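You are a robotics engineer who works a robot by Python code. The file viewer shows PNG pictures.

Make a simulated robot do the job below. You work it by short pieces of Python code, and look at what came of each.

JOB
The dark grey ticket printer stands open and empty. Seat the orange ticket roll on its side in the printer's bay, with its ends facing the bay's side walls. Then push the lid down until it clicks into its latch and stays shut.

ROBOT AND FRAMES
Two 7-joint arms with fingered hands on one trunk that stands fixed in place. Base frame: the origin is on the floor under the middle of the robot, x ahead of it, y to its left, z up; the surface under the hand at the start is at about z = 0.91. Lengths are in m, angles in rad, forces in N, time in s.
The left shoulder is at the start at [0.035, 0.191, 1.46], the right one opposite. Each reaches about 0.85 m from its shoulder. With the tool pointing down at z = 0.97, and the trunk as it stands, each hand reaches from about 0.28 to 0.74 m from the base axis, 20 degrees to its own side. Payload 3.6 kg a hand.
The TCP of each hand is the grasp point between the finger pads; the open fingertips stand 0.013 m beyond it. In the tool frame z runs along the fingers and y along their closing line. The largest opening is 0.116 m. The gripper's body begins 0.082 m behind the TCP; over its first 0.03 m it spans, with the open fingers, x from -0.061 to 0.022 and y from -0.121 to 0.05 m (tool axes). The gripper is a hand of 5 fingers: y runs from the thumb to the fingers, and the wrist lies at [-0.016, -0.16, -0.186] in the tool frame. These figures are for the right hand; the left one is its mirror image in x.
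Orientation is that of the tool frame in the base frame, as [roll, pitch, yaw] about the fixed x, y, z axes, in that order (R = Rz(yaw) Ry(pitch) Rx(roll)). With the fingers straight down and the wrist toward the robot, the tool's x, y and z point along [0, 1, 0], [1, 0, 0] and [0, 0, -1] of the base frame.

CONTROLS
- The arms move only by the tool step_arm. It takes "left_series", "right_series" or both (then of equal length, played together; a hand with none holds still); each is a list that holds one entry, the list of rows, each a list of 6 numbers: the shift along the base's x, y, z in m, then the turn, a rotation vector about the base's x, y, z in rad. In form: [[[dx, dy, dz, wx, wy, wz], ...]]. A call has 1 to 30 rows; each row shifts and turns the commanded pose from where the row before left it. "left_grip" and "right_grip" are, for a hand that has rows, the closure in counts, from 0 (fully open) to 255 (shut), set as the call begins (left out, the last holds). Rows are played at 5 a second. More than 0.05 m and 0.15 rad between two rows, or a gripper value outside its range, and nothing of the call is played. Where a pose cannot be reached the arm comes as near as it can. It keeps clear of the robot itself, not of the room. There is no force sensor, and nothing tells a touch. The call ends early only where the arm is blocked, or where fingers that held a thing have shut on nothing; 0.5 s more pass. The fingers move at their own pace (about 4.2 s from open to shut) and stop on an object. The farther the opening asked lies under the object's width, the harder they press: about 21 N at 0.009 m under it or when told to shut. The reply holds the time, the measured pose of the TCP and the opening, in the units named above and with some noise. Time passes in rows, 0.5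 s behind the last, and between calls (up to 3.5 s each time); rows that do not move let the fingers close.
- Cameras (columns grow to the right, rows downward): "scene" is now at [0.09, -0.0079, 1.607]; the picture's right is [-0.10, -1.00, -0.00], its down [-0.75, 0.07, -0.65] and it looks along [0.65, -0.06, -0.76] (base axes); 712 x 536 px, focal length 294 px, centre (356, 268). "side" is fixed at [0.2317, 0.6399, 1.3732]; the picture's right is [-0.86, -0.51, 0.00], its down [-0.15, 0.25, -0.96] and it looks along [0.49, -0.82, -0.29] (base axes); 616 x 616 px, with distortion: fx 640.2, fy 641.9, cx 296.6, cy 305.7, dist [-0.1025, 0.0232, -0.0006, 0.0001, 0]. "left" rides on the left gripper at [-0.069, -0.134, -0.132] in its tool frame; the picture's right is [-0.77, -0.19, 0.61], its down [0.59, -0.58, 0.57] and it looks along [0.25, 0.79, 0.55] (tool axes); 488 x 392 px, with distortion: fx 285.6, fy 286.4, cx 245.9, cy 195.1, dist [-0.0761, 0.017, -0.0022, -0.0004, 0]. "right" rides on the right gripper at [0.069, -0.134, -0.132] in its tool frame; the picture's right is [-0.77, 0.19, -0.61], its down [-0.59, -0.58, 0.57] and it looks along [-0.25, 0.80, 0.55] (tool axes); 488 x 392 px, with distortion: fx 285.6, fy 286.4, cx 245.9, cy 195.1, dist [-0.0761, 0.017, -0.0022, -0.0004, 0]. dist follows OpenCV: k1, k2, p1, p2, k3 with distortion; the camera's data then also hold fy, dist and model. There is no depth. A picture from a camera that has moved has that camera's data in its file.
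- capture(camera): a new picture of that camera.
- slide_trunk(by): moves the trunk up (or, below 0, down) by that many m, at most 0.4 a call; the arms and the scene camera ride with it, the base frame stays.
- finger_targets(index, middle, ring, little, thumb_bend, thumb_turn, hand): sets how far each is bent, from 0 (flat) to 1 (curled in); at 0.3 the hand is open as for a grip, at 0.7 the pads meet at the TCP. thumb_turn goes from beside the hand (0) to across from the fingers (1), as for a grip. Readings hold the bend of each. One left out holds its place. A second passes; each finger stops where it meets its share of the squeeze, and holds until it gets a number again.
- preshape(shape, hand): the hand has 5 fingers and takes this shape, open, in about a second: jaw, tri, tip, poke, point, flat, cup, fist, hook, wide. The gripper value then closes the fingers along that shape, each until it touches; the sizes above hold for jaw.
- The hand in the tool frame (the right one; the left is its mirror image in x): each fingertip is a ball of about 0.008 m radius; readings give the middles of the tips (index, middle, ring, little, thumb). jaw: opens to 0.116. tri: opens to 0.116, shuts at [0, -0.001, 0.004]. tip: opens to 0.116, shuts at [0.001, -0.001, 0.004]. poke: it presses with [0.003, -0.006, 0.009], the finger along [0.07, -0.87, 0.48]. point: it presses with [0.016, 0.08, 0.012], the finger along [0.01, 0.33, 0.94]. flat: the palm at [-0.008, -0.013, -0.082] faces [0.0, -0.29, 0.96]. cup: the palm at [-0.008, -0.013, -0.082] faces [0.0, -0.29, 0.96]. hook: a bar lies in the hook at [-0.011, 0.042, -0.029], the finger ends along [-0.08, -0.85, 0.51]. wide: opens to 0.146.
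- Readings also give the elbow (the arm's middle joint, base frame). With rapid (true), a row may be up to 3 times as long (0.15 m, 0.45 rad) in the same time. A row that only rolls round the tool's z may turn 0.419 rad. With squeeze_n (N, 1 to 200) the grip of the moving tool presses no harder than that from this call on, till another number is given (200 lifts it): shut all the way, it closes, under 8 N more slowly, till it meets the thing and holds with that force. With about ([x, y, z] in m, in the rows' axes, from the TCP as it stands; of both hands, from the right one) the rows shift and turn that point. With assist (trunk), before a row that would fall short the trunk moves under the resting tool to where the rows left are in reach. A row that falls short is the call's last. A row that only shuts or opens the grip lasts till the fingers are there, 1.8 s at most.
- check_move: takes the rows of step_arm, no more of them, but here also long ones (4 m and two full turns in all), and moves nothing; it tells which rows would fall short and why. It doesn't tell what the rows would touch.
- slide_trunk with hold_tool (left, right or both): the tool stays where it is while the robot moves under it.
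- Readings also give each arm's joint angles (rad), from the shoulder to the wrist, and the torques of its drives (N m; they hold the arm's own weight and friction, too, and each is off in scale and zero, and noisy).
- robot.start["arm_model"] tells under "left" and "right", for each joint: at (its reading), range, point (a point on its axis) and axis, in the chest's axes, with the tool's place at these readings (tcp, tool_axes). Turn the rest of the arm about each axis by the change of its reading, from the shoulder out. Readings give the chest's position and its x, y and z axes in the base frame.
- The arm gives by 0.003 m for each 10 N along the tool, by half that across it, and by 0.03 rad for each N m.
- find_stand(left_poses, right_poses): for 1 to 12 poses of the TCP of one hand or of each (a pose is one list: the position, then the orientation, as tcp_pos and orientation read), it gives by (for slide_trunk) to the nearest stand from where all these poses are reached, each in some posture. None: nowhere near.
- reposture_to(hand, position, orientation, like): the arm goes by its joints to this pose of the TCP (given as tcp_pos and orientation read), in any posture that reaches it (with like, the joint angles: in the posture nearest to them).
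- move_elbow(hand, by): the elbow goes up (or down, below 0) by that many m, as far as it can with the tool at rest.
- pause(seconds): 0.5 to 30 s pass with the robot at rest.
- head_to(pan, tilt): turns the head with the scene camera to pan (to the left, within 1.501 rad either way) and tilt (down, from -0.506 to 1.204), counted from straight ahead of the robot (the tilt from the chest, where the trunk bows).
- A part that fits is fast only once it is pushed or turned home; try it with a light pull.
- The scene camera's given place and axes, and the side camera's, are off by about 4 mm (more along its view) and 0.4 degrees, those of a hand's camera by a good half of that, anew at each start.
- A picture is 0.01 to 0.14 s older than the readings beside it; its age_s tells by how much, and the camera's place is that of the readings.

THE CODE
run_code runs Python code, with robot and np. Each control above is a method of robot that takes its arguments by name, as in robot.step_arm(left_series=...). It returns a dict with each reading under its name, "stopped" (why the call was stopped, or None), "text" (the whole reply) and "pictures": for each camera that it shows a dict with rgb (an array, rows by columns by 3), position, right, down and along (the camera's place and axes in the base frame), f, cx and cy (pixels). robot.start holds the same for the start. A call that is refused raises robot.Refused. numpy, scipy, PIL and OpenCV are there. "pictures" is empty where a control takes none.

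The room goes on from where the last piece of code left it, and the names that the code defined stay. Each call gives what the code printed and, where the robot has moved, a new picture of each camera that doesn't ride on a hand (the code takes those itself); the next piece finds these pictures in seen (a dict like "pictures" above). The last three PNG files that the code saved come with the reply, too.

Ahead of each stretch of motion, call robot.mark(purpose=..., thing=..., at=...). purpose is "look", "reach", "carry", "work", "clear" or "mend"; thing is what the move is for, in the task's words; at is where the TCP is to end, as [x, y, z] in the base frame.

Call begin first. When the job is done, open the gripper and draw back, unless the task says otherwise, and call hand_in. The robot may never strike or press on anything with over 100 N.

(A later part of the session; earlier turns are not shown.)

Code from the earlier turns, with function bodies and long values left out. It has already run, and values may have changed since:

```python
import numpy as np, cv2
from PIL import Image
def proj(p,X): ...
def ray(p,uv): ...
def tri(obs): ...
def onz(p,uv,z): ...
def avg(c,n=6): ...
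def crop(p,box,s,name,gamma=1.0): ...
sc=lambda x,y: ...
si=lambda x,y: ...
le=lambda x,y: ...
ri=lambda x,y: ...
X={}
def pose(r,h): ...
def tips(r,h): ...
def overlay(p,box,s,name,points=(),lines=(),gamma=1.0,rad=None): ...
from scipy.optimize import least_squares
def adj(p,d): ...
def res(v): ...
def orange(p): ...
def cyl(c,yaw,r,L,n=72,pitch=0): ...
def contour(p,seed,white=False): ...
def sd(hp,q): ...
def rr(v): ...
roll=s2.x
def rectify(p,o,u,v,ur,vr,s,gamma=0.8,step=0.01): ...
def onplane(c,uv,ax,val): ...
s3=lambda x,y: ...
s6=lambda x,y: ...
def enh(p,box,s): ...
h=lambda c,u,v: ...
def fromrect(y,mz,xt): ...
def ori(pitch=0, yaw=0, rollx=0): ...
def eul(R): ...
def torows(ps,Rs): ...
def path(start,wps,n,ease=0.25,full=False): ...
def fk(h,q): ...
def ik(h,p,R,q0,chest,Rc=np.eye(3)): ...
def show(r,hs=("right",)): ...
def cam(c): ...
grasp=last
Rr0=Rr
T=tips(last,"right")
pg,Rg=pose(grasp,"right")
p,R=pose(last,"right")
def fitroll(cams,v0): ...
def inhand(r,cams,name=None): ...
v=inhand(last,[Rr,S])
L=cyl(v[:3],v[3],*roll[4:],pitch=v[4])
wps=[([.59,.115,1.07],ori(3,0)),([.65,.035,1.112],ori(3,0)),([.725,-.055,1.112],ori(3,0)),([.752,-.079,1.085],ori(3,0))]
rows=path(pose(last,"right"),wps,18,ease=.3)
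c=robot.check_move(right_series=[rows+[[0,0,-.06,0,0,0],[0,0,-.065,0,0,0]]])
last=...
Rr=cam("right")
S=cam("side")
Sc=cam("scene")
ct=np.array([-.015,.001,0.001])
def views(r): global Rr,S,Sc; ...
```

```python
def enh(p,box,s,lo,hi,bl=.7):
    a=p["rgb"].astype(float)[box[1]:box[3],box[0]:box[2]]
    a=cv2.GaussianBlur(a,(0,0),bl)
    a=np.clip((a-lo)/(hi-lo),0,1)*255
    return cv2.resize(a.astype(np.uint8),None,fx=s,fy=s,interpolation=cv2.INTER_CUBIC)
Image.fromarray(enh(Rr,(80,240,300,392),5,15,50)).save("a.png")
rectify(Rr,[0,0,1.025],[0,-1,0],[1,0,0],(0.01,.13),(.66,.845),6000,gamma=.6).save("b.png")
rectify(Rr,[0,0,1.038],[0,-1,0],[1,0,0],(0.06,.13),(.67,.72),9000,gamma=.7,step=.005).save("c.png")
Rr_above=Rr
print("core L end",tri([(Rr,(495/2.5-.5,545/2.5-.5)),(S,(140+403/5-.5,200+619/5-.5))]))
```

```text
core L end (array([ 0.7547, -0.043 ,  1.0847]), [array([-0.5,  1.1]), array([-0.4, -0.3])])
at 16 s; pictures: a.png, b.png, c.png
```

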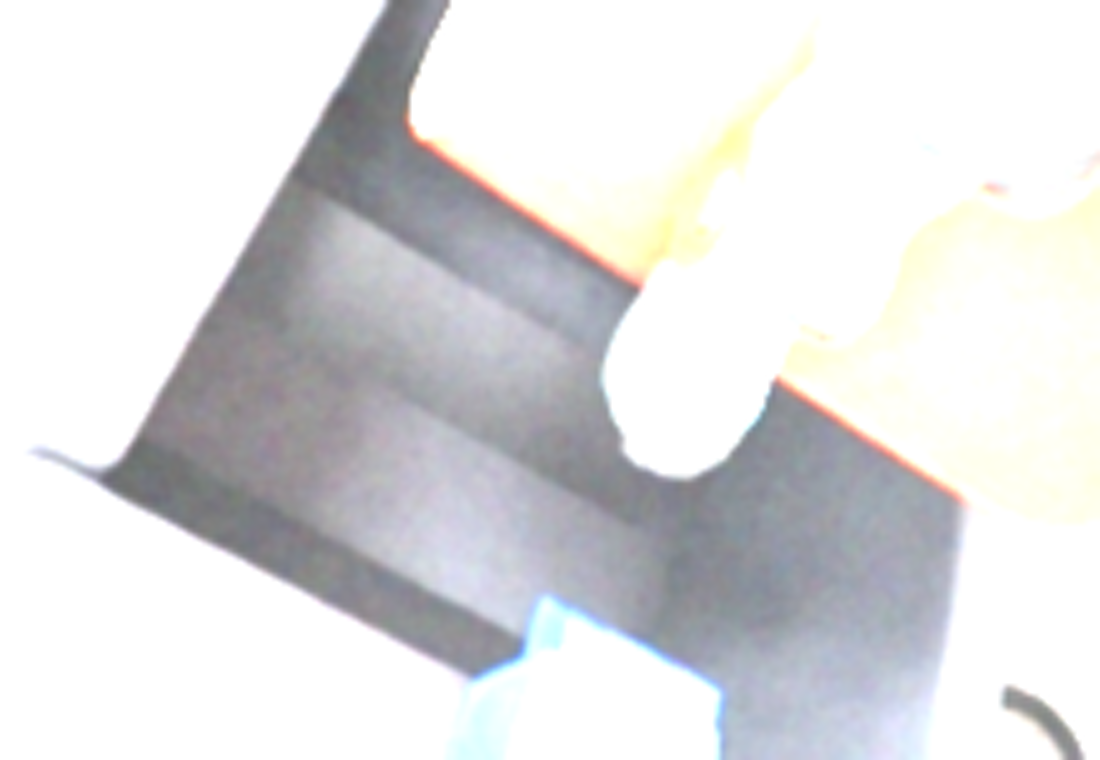

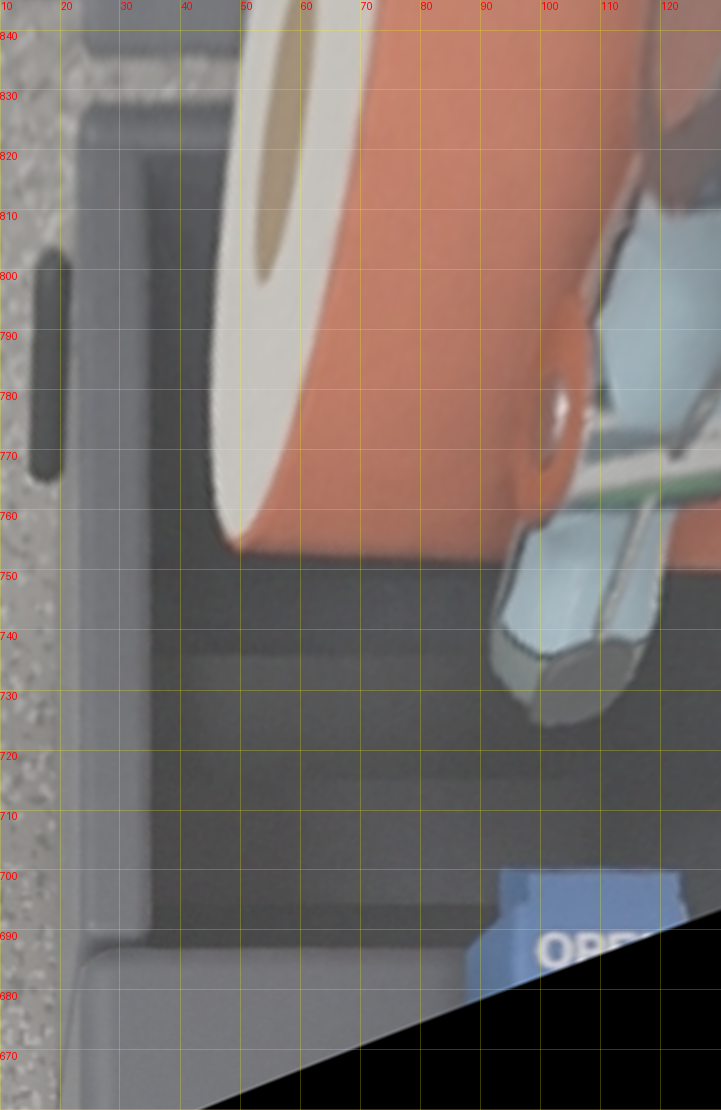

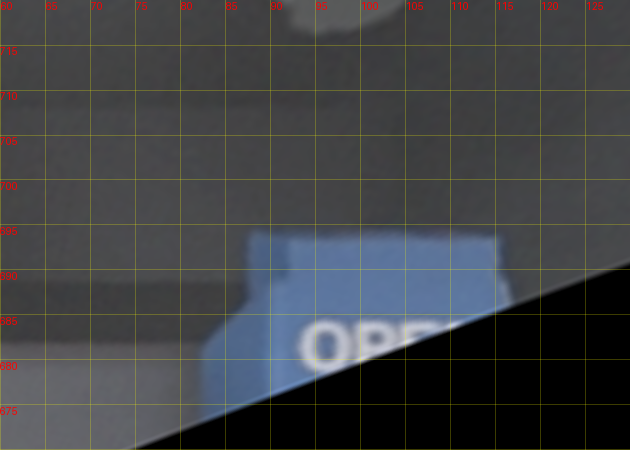

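```python
Rb=ori(3,0,-2.5)
wps=[([.7535,-.0785,1.05],Rb),([.751,-.0785,1.015],Rb),([.7508,-.0785,.966],Rb)]
rows=path(pose(last,"right"),wps,14,ease=.35)
last=robot.step_arm(right_series=[rows]);show(last)
views(last)
```

```text
t 18.7 stopped None
  right tcp_pos [0.7477, -0.0789, 0.9686]
  right orientation [3.068, 0.044, 1.566]
  right gripper_width 0.0789
  right bend [0.44, 0.44, 0.45, 0.48, 0.42, 0.99]
  right fingertips [[0.0083, 0.0454, 0.0053], [-0.01, 0.0452, 0.0052], [-0.0272, 0.0462, -0.0013], [-0.0443, 0.0427, -0.0165], [-0.0001, -0.0497, 0.0049]]
  right joint angles [1.072, 0.401, -0.644, 1.127, 0.278, -1.066, 0.738]
  right joint torques [21.54, 4.63, 6.34, 3.6, -1.42, 1.97, 0.06]
  right elbow [0.3331, -0.2428, 1.1075]
  chest [0.0171, 0.0006, 1.2348] [0.9981, -0.0003, -0.0617]
at 19 s; pictures: scene, side, a.png, b.png, c.png
```

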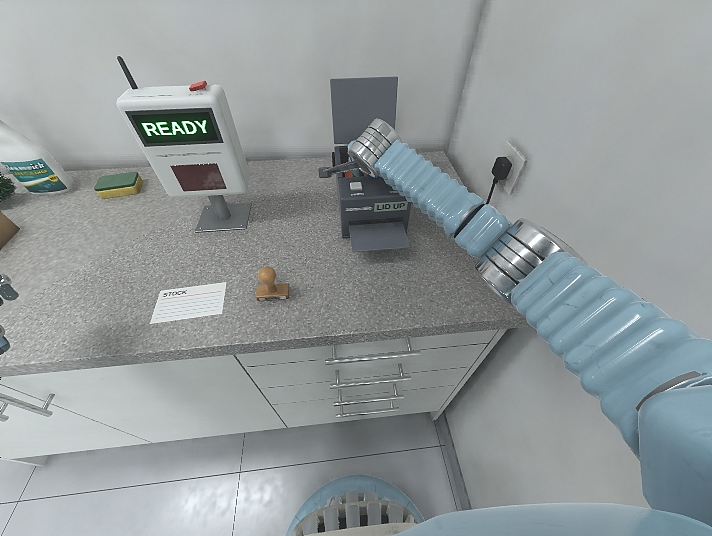

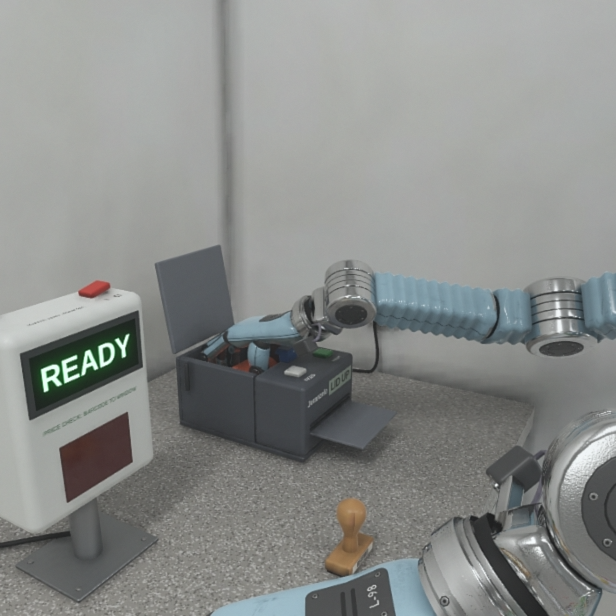

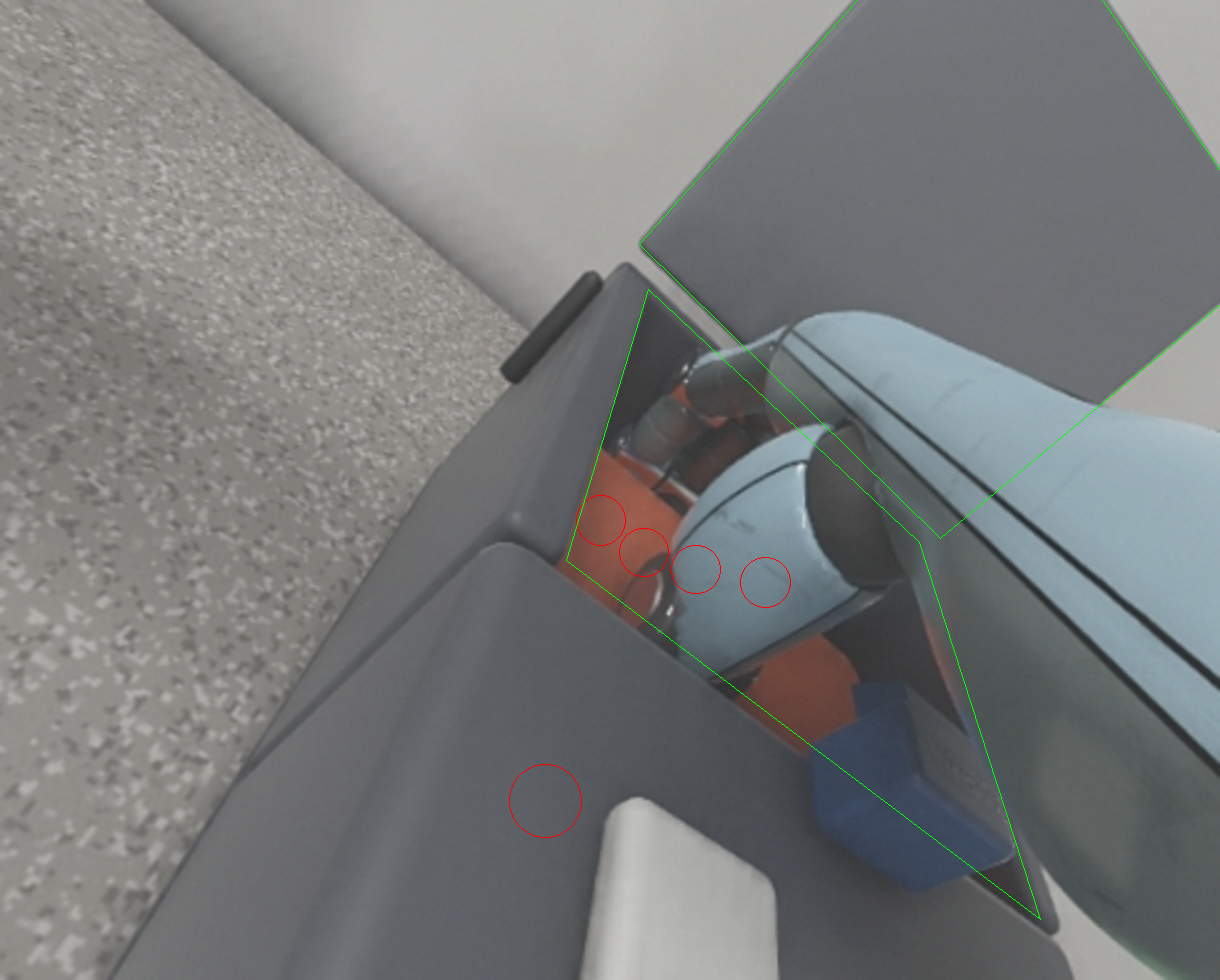

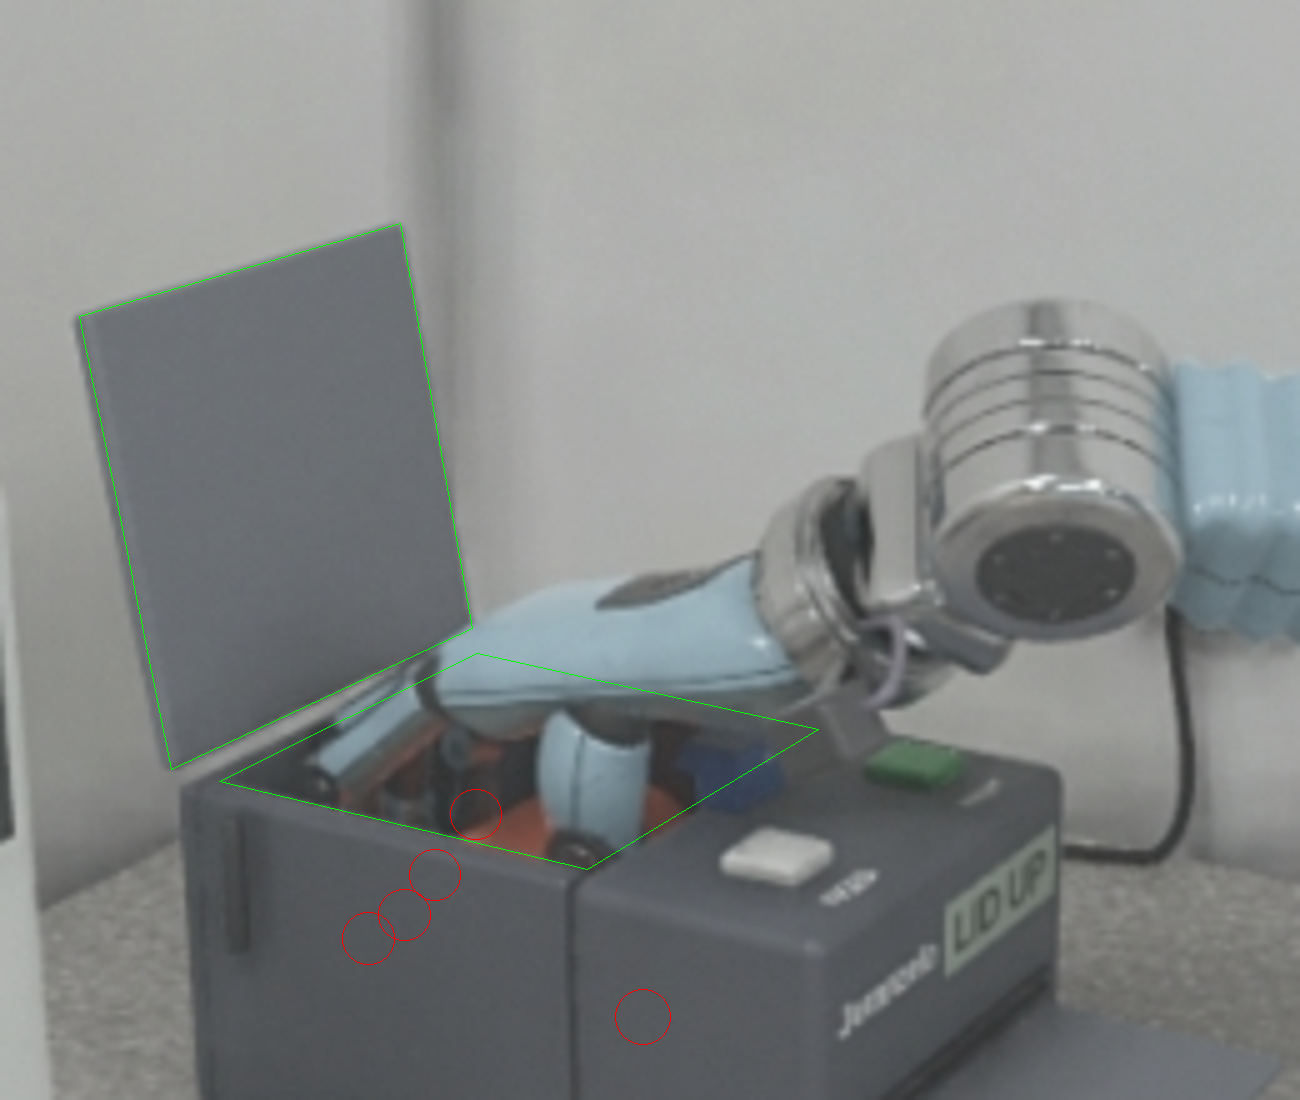

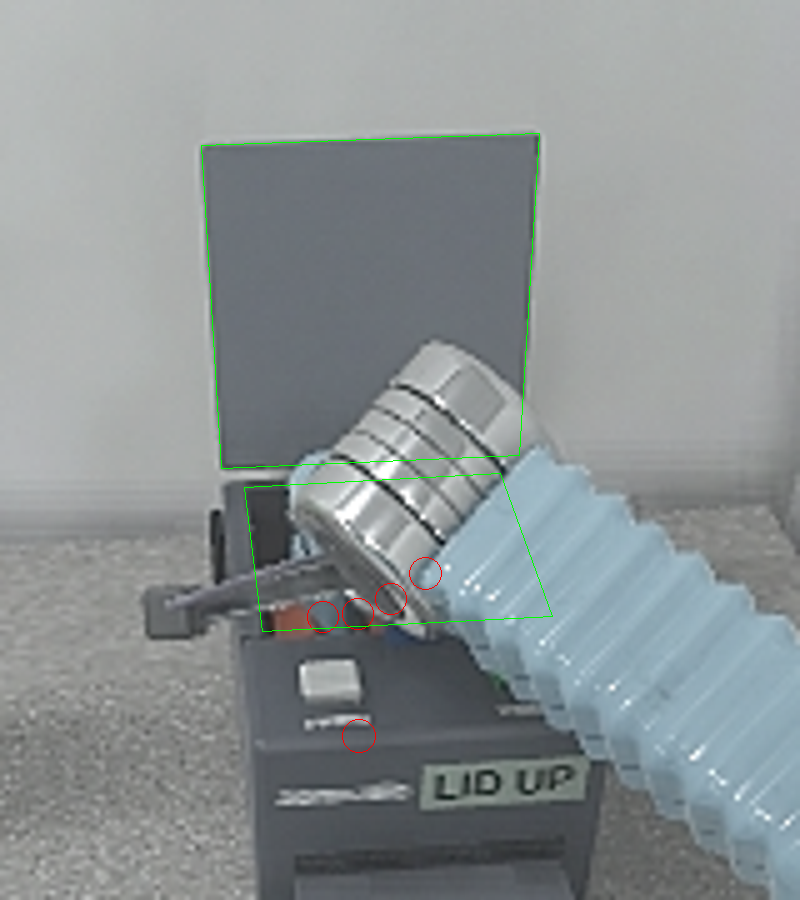

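```python
robot.mark(purpose="clear",thing="orange ticket roll",at=[0.752,-0.074,1.07])
last=robot.step_arm(right_series=[[[0]*6]],right_grip=72);show(last)
views(last)
```

```text
t 19.4 stopped None
  right tcp_pos [0.7475, -0.0782, 0.9679]
  right orientation [3.065, 0.042, 1.569]
  right gripper_width 0.0843
  right bend [0.43, 0.43, 0.43, 0.47, 0.4, 0.99]
  right fingertips [[0.0076, 0.0465, 0.005], [-0.0101, 0.0458, 0.0064], [-0.0272, 0.0464, -0.0005], [-0.044, 0.0443, -0.0173], [-0.0007, -0.0499, 0.0049]]
  right joint angles [1.07, 0.401, -0.646, 1.129, 0.276, -1.065, 0.738]
  right joint torques [22.11, 5.16, 6.46, 2.91, -1.16, 1.72, 0.03]
  right elbow [0.3336, -0.2404, 1.1063]
  chest [0.0173, 0.0008, 1.2348] [0.9981, -0.0001, -0.0617]
at 19 s; pictures: scene, side, a.png, b.png, c.png
```

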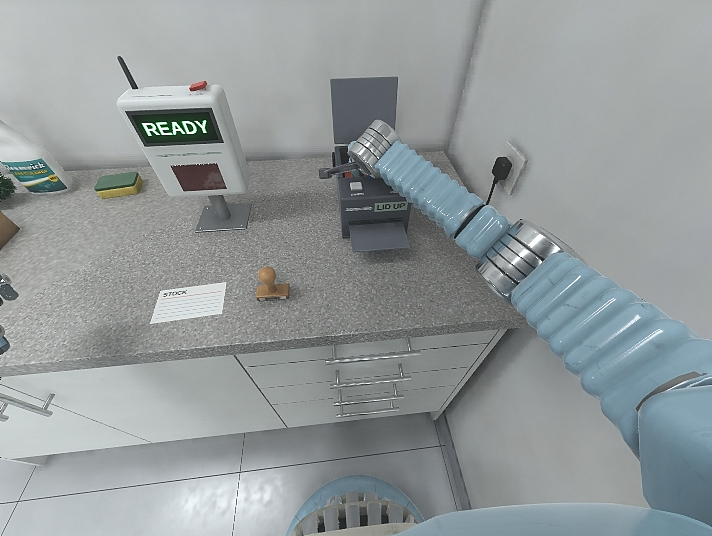

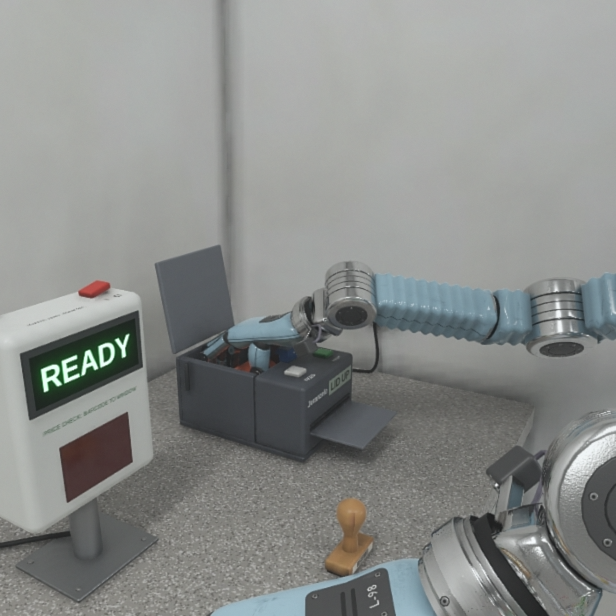

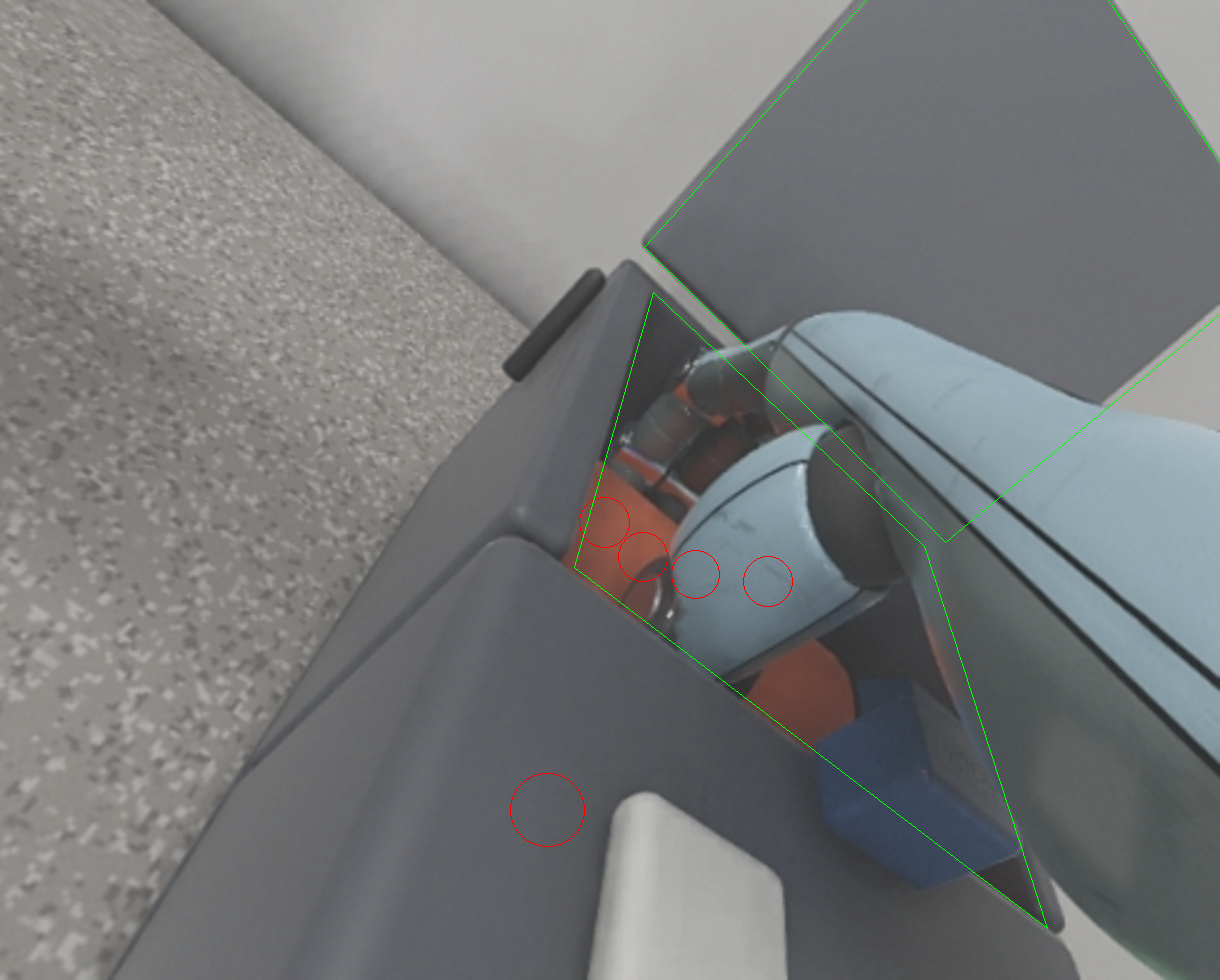

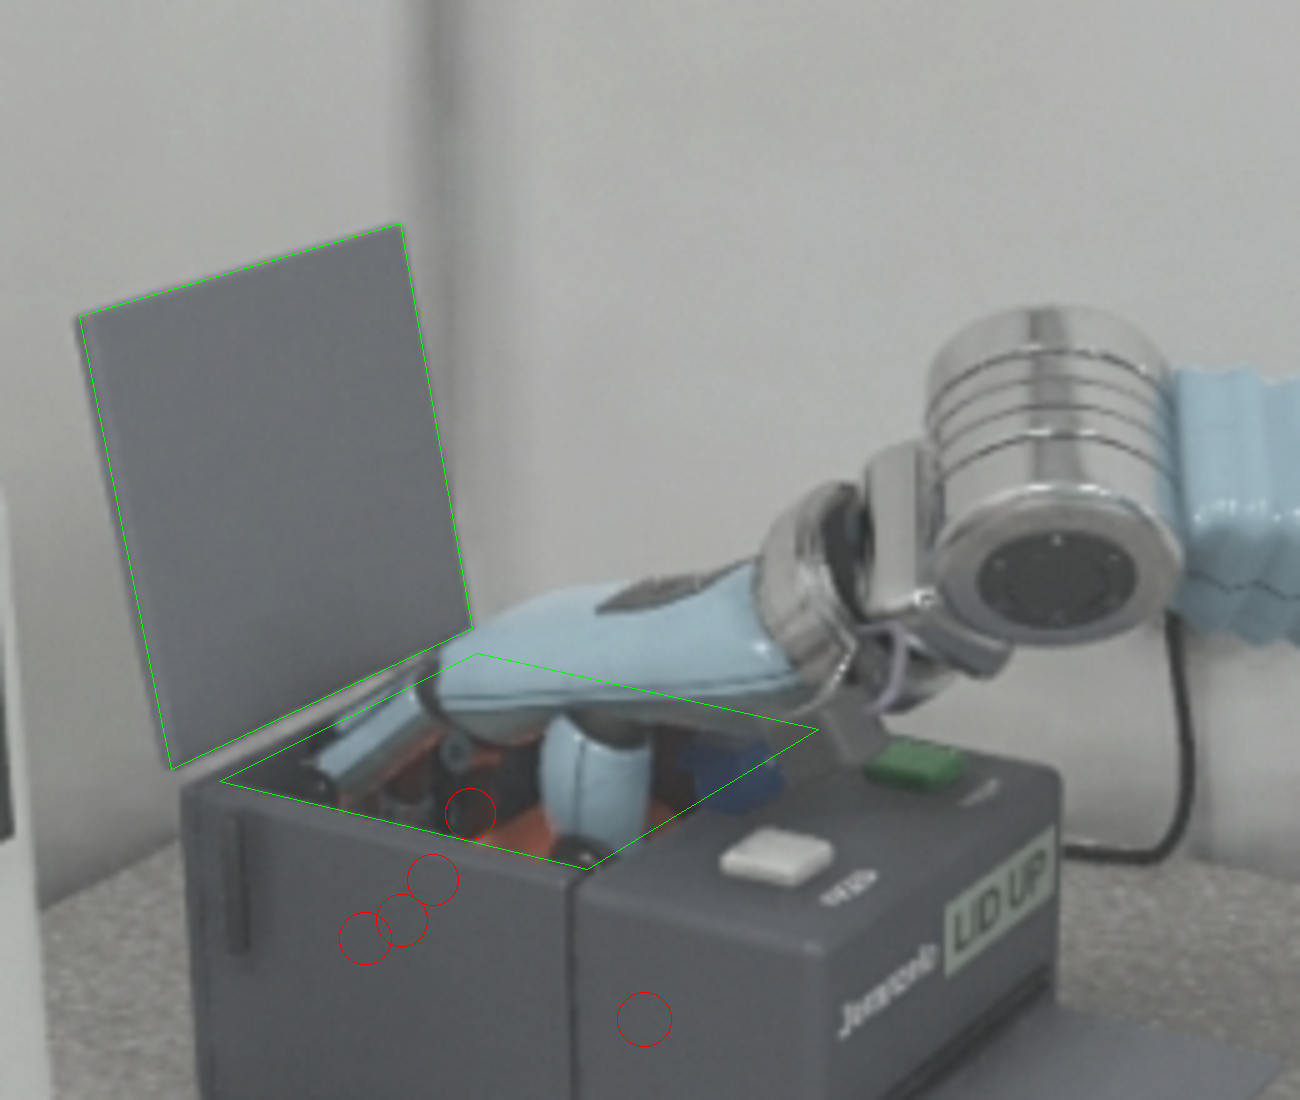

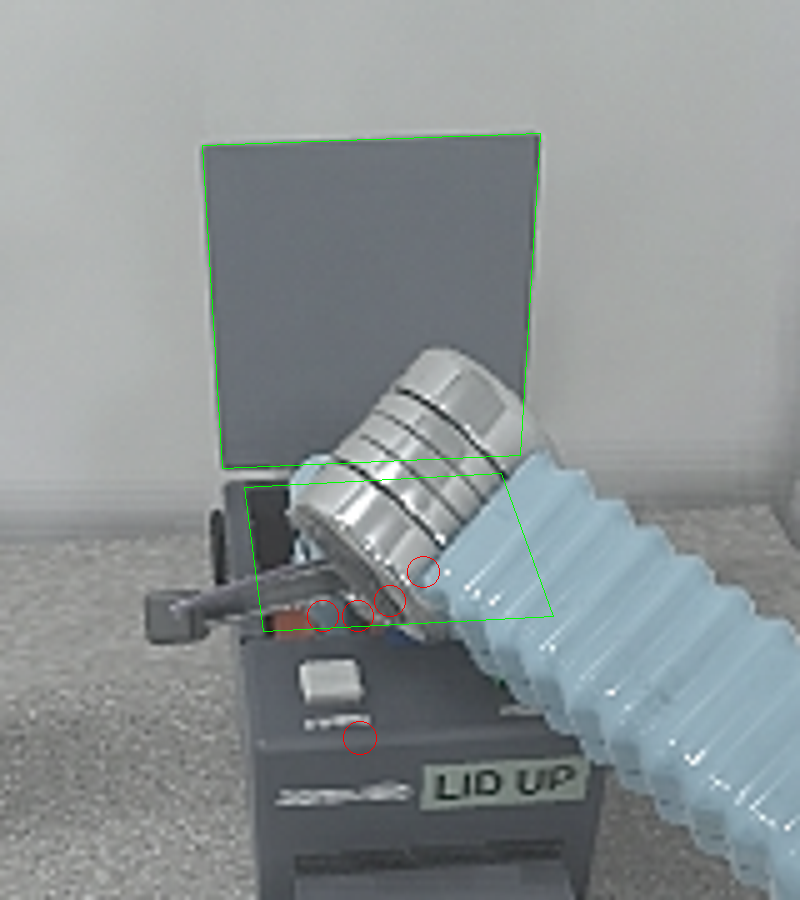

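```python
cmd=(np.array([.7508,-.0785,.966]),Rb)
wps=[([.750,-.078,.99],Rb),([.752,-.074,1.025],Rb),([.753,-.073,1.075],ori(3,0,-1.5))]
rows=path(cmd,wps,9,ease=.35)
last=robot.step_arm(right_series=[rows]);show(last)
views(last)
```

```text
t 21.6 stopped None
  right tcp_pos [0.7517, -0.0722, 1.0754]
  right orientation [3.091, 0.028, 1.569]
  right gripper_width 0.0838
  right bend [0.42, 0.41, 0.41, 0.41, 0.41, 0.99]
  right fingertips [[0.0083, 0.0489, 0.0054], [-0.0099, 0.0496, 0.0053], [-0.0278, 0.0494, -0.0012], [-0.0442, 0.053, -0.0166], [-0.0002, -0.0499, 0.004]]
  right joint angles [1.243, 0.447, -0.586, 1.162, 0.421, -1.258, 0.661]
  right joint torques [21.34, 5.29, 6.16, 3.8, -0.92, 1.1, 0.07]
  right elbow [0.3561, -0.241, 1.1654]
  chest [0.0195, -0.0004, 1.2344] [0.998, -0.0001, -0.0629]
at 22 s; pictures: scene, side, a.png, b.png, c.png
```

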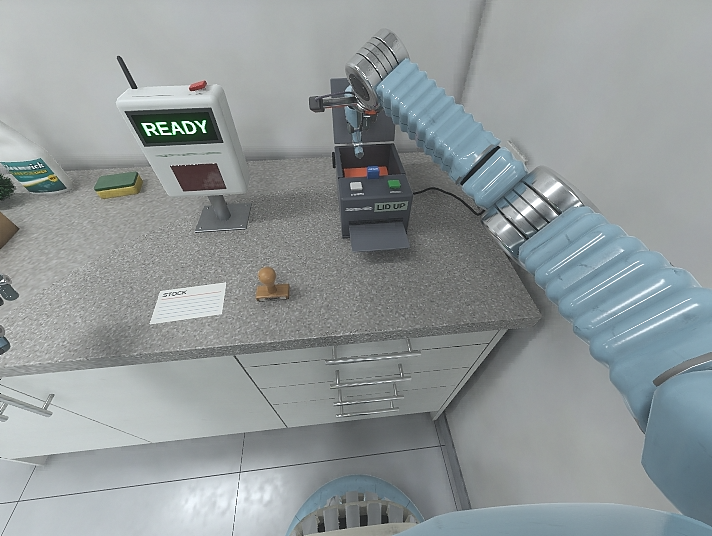

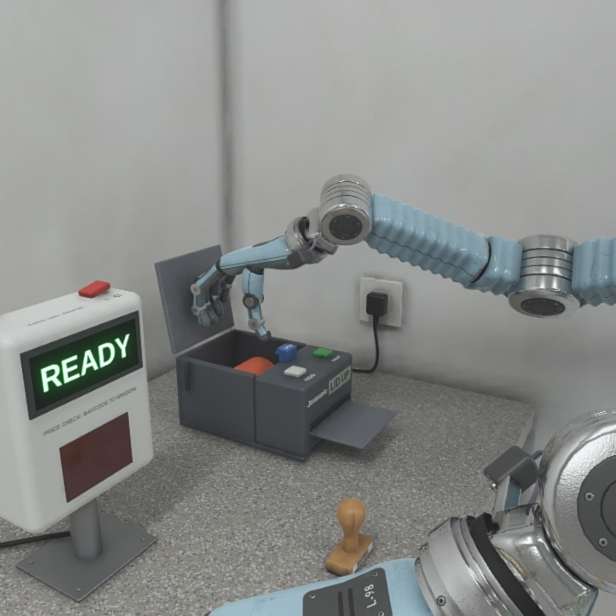

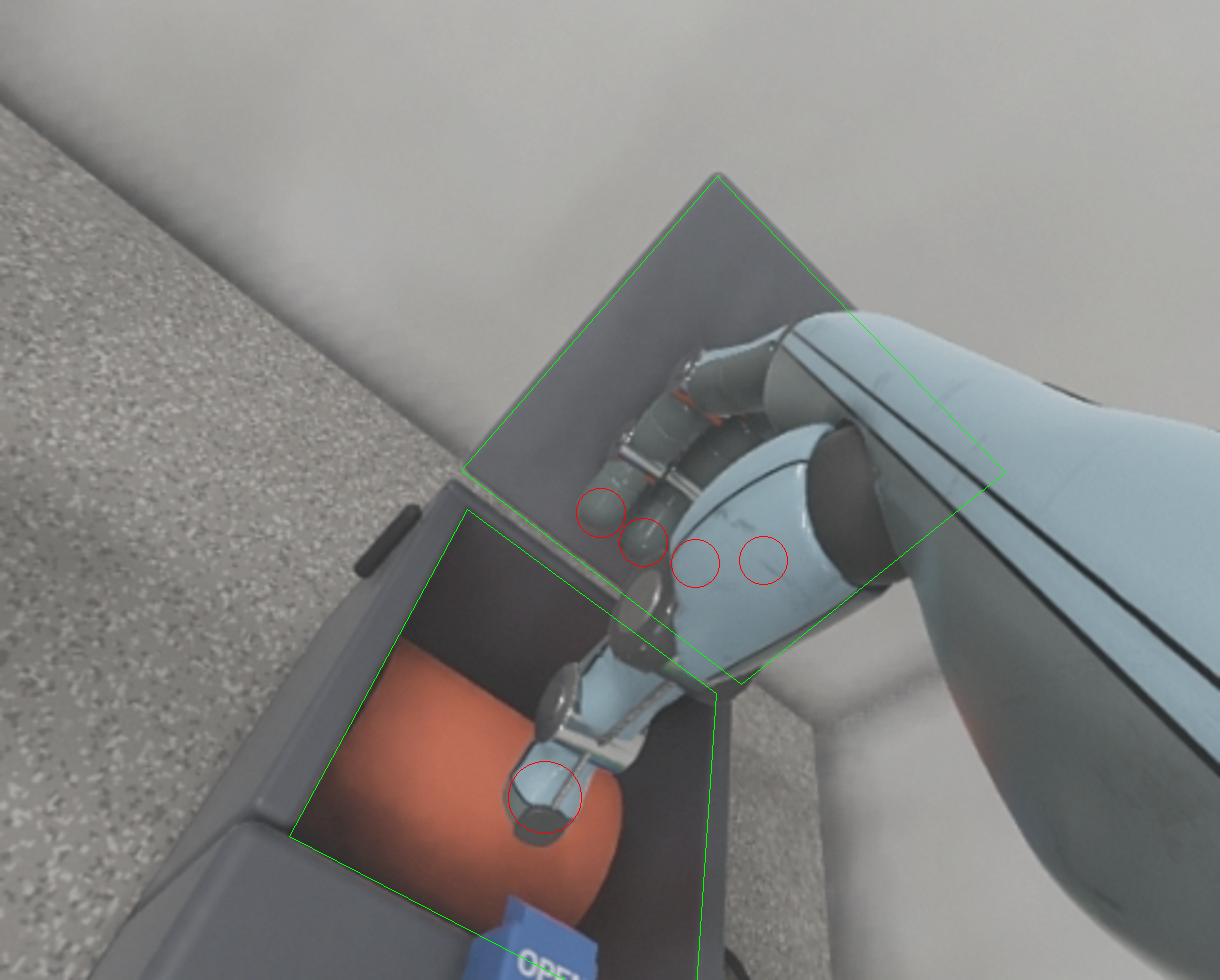

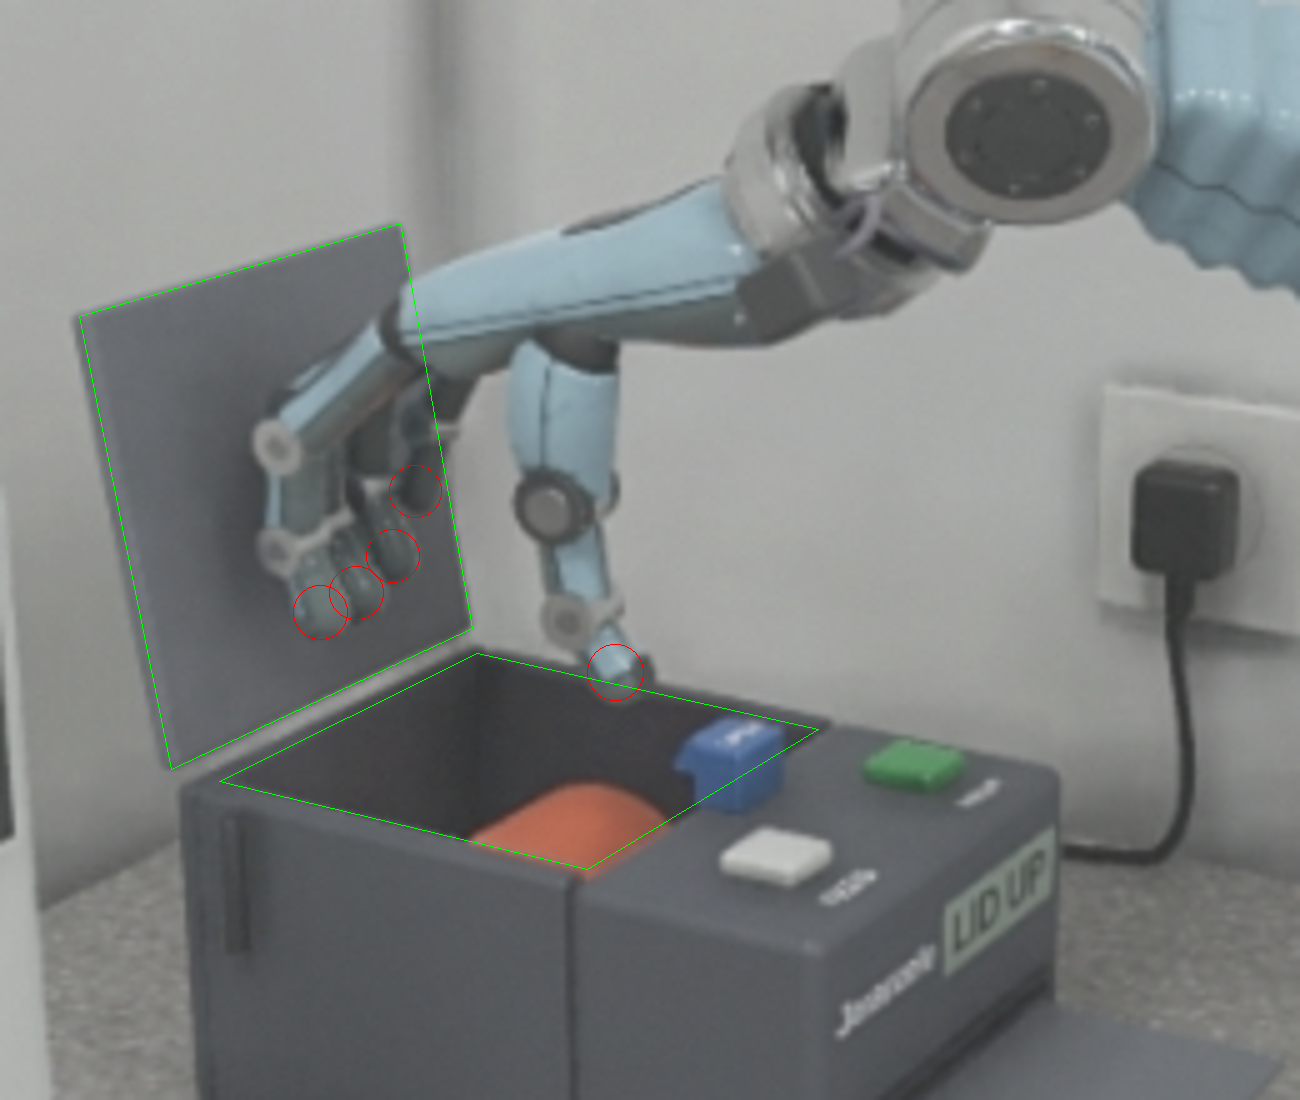

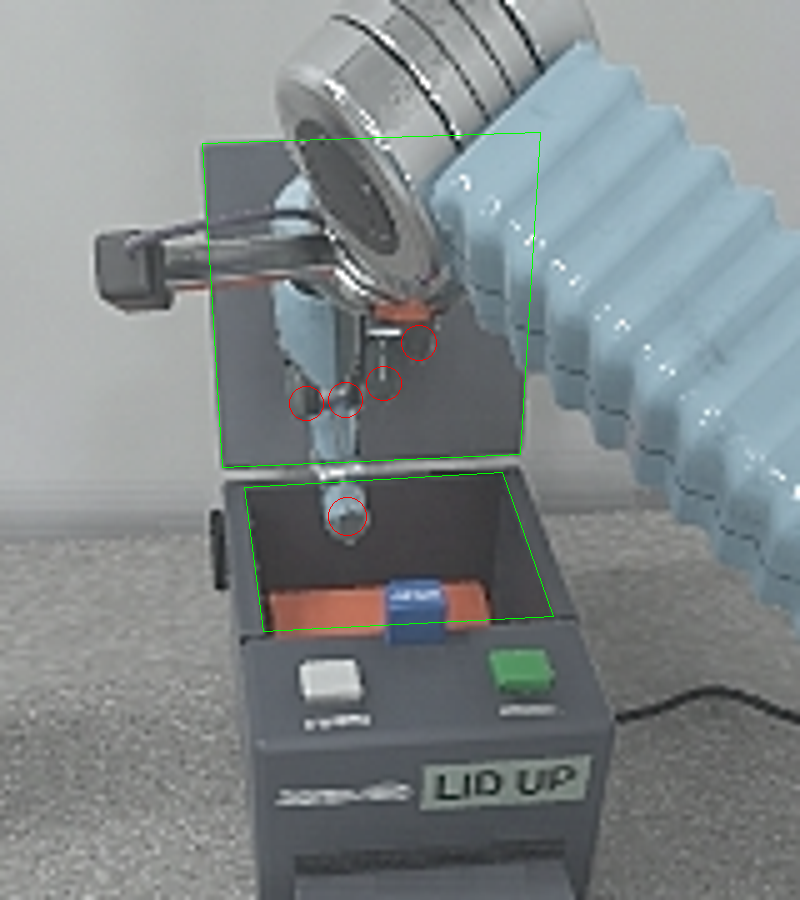

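```python
L=cyl([.753,-.094,.961],0,*roll[4:])
L=list(L)+[np.array([L[0][i],L[1][i]]) for i in range(0,36,3)]
a=overlay(Rr,(90,220,290,392),4,None,lines=L);b=overlay(S,(200,320,320,423),6.68,None,lines=L)
im=Image.new("RGB",(1600,690));im.paste(a,(0,0));im.paste(b,(800,0));im.save("a.png")
overlay(Sc,(325,140,415,200),10,"b.png",lines=L)
Ft=np.array([0,.066,.005])
def byF(x,z,pit,y=-.092):
    R=ori(pit);return (np.array([x,y,z])-R@Ft,R)
cmd=(np.array([.753,-.073,1.075]),ori(3,0,-1.5))
wps1=[byF(.818,1.14,8,-.08),byF(.832,1.187,13,-.087),byF(.862,1.196,16,-.09),byF(.879,1.175,16),byF(.878,1.143,15)]
rows1=path(cmd,wps1,13,ease=.25)
H=np.array([.829,1.0305])
def arc(phi,s=.112):
    a=np.radians(phi);F=H+s*np.array([-np.cos(a),np.sin(a)])+.011*np.array([np.sin(a),np.cos(a)])
    return byF(F[0],F[1],-3+17*phi/100)
wps2=[arc(a) for a in [92,80,70,60,50,40,30,20,10]]
rows2=path(wps1[-1],wps2,16,ease=.25)
print(robot.check_move(right_series=[rows1+rows2+[[0,0,-.025,0,0,0]]])["text"])
```

```text
every row is in reach
right fingertips at the last pose, as now bent (base frame): [[0.703, -0.084, 1.036], [0.702, -0.102, 1.036], [0.704, -0.12, 1.042], [0.707, -0.136, 1.058], [0.604, -0.092, 1.039]]
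at 22 s; pictures: scene, side, a.png, b.png
```

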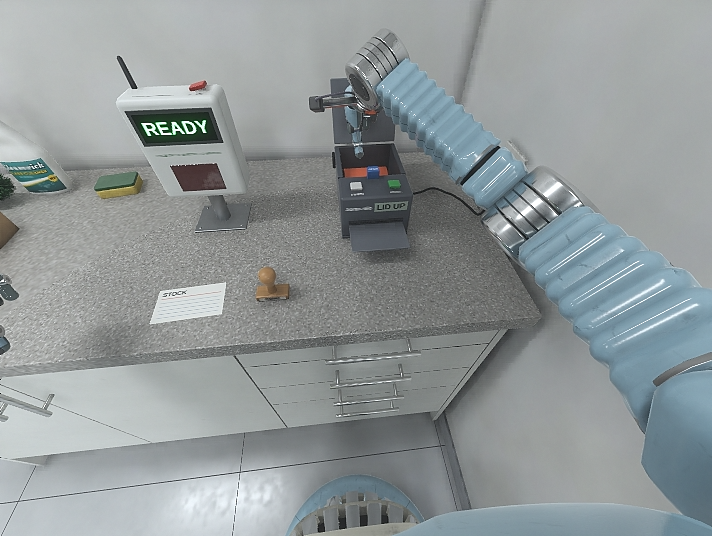

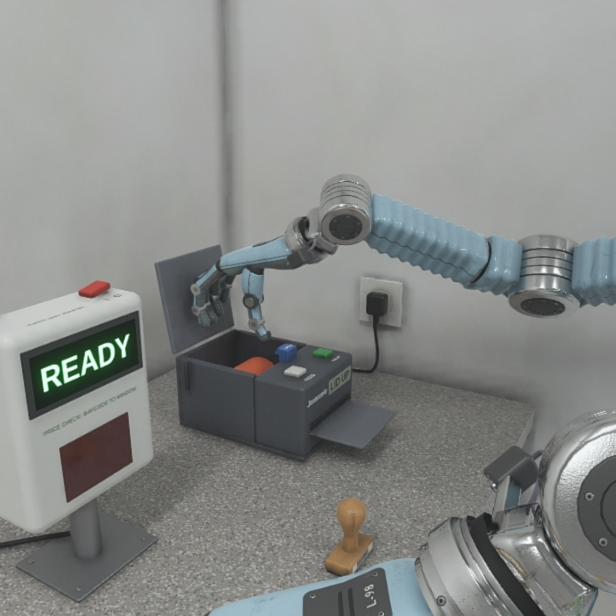

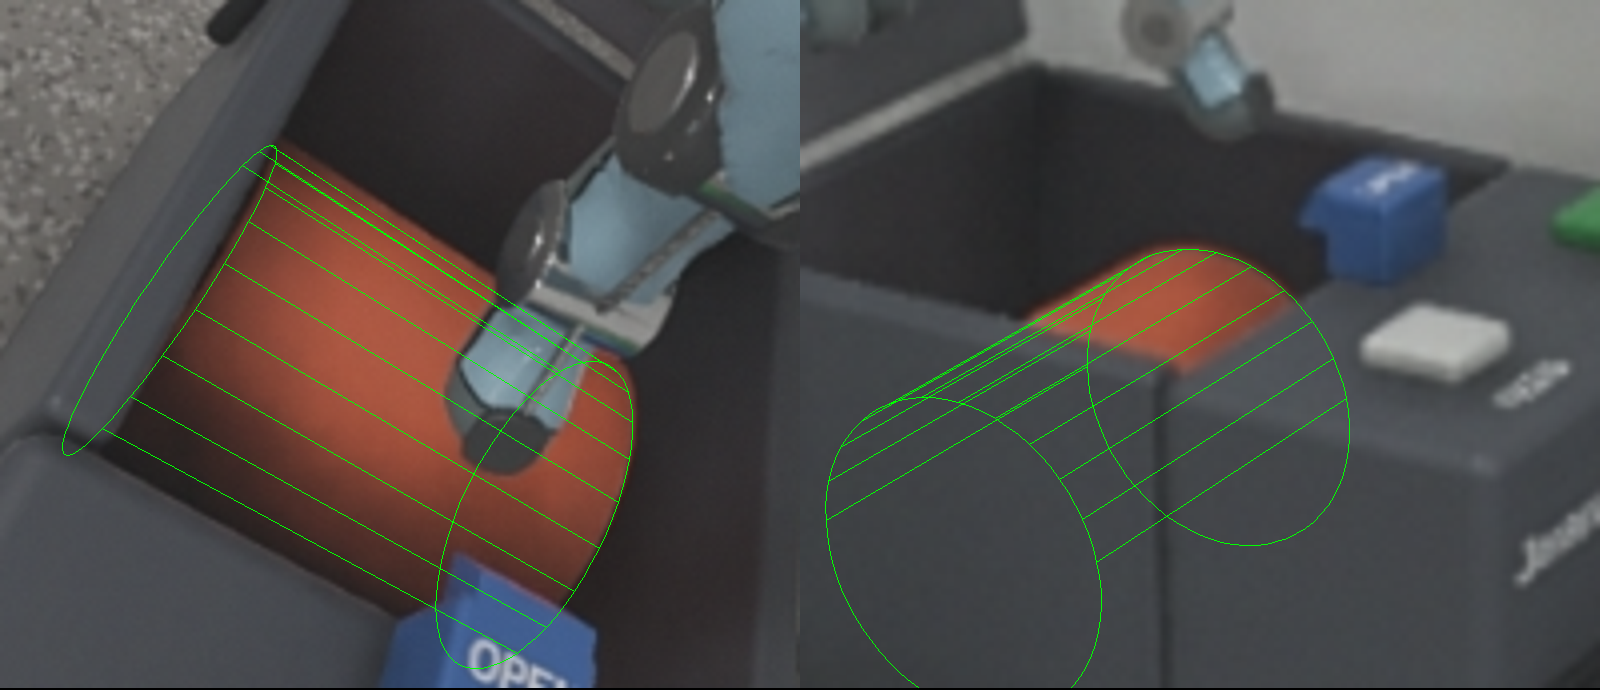

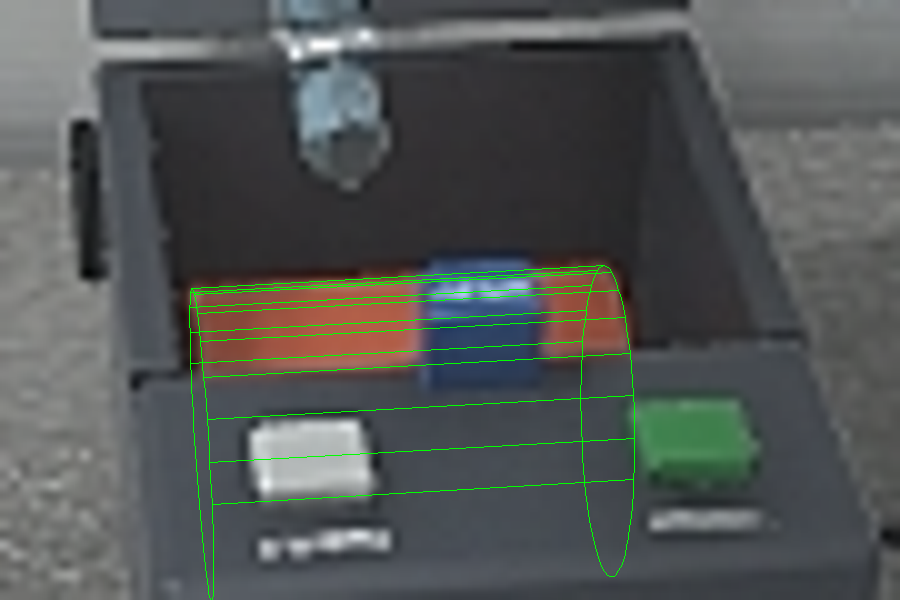

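```python
robot.mark(purpose="reach",thing="printer lid",at=[float(a) for a in wps1[-1][0]])
last=robot.step_arm(right_series=[rows1],right_grip=0);show(last);print(tips(last,"right"))
views(last)
```

```text
t 24.5 stopped None
  right tcp_pos [0.8125, -0.0912, 1.1305]
  right orientation [2.878, -0.002, 1.569]
  right gripper_width 0.1158
  right bend [0.3, 0.3, 0.3, 0.31, 0.3, 0.98]
  right fingertips [[0.008, 0.0657, 0.0054], [-0.0107, 0.0646, 0.005], [-0.0281, 0.0657, -0.0014], [-0.044, 0.066, -0.0198], [0.0002, -0.0668, 0.0035]]
  right joint angles [1.311, 0.449, -0.559, 0.993, 0.353, -0.991, 0.642]
  right joint torques [22.09, 4.88, 5.48, 4.32, -0.8, 1.45, 0.06]
  right elbow [0.3586, -0.2318, 1.183]
  chest [0.0196, -0.0005, 1.2345] [0.998, 0.0, -0.0628]
[[ 0.8774 -0.0833  1.1424]
 [ 0.8762 -0.102   1.1425]
 [ 0.8755 -0.1195  1.1489]
 [ 0.871  -0.1354  1.1667]
 [ 0.7489 -0.0908  1.1097]]
at 25 s; pictures: scene, side, a.png, b.png, c.png
```

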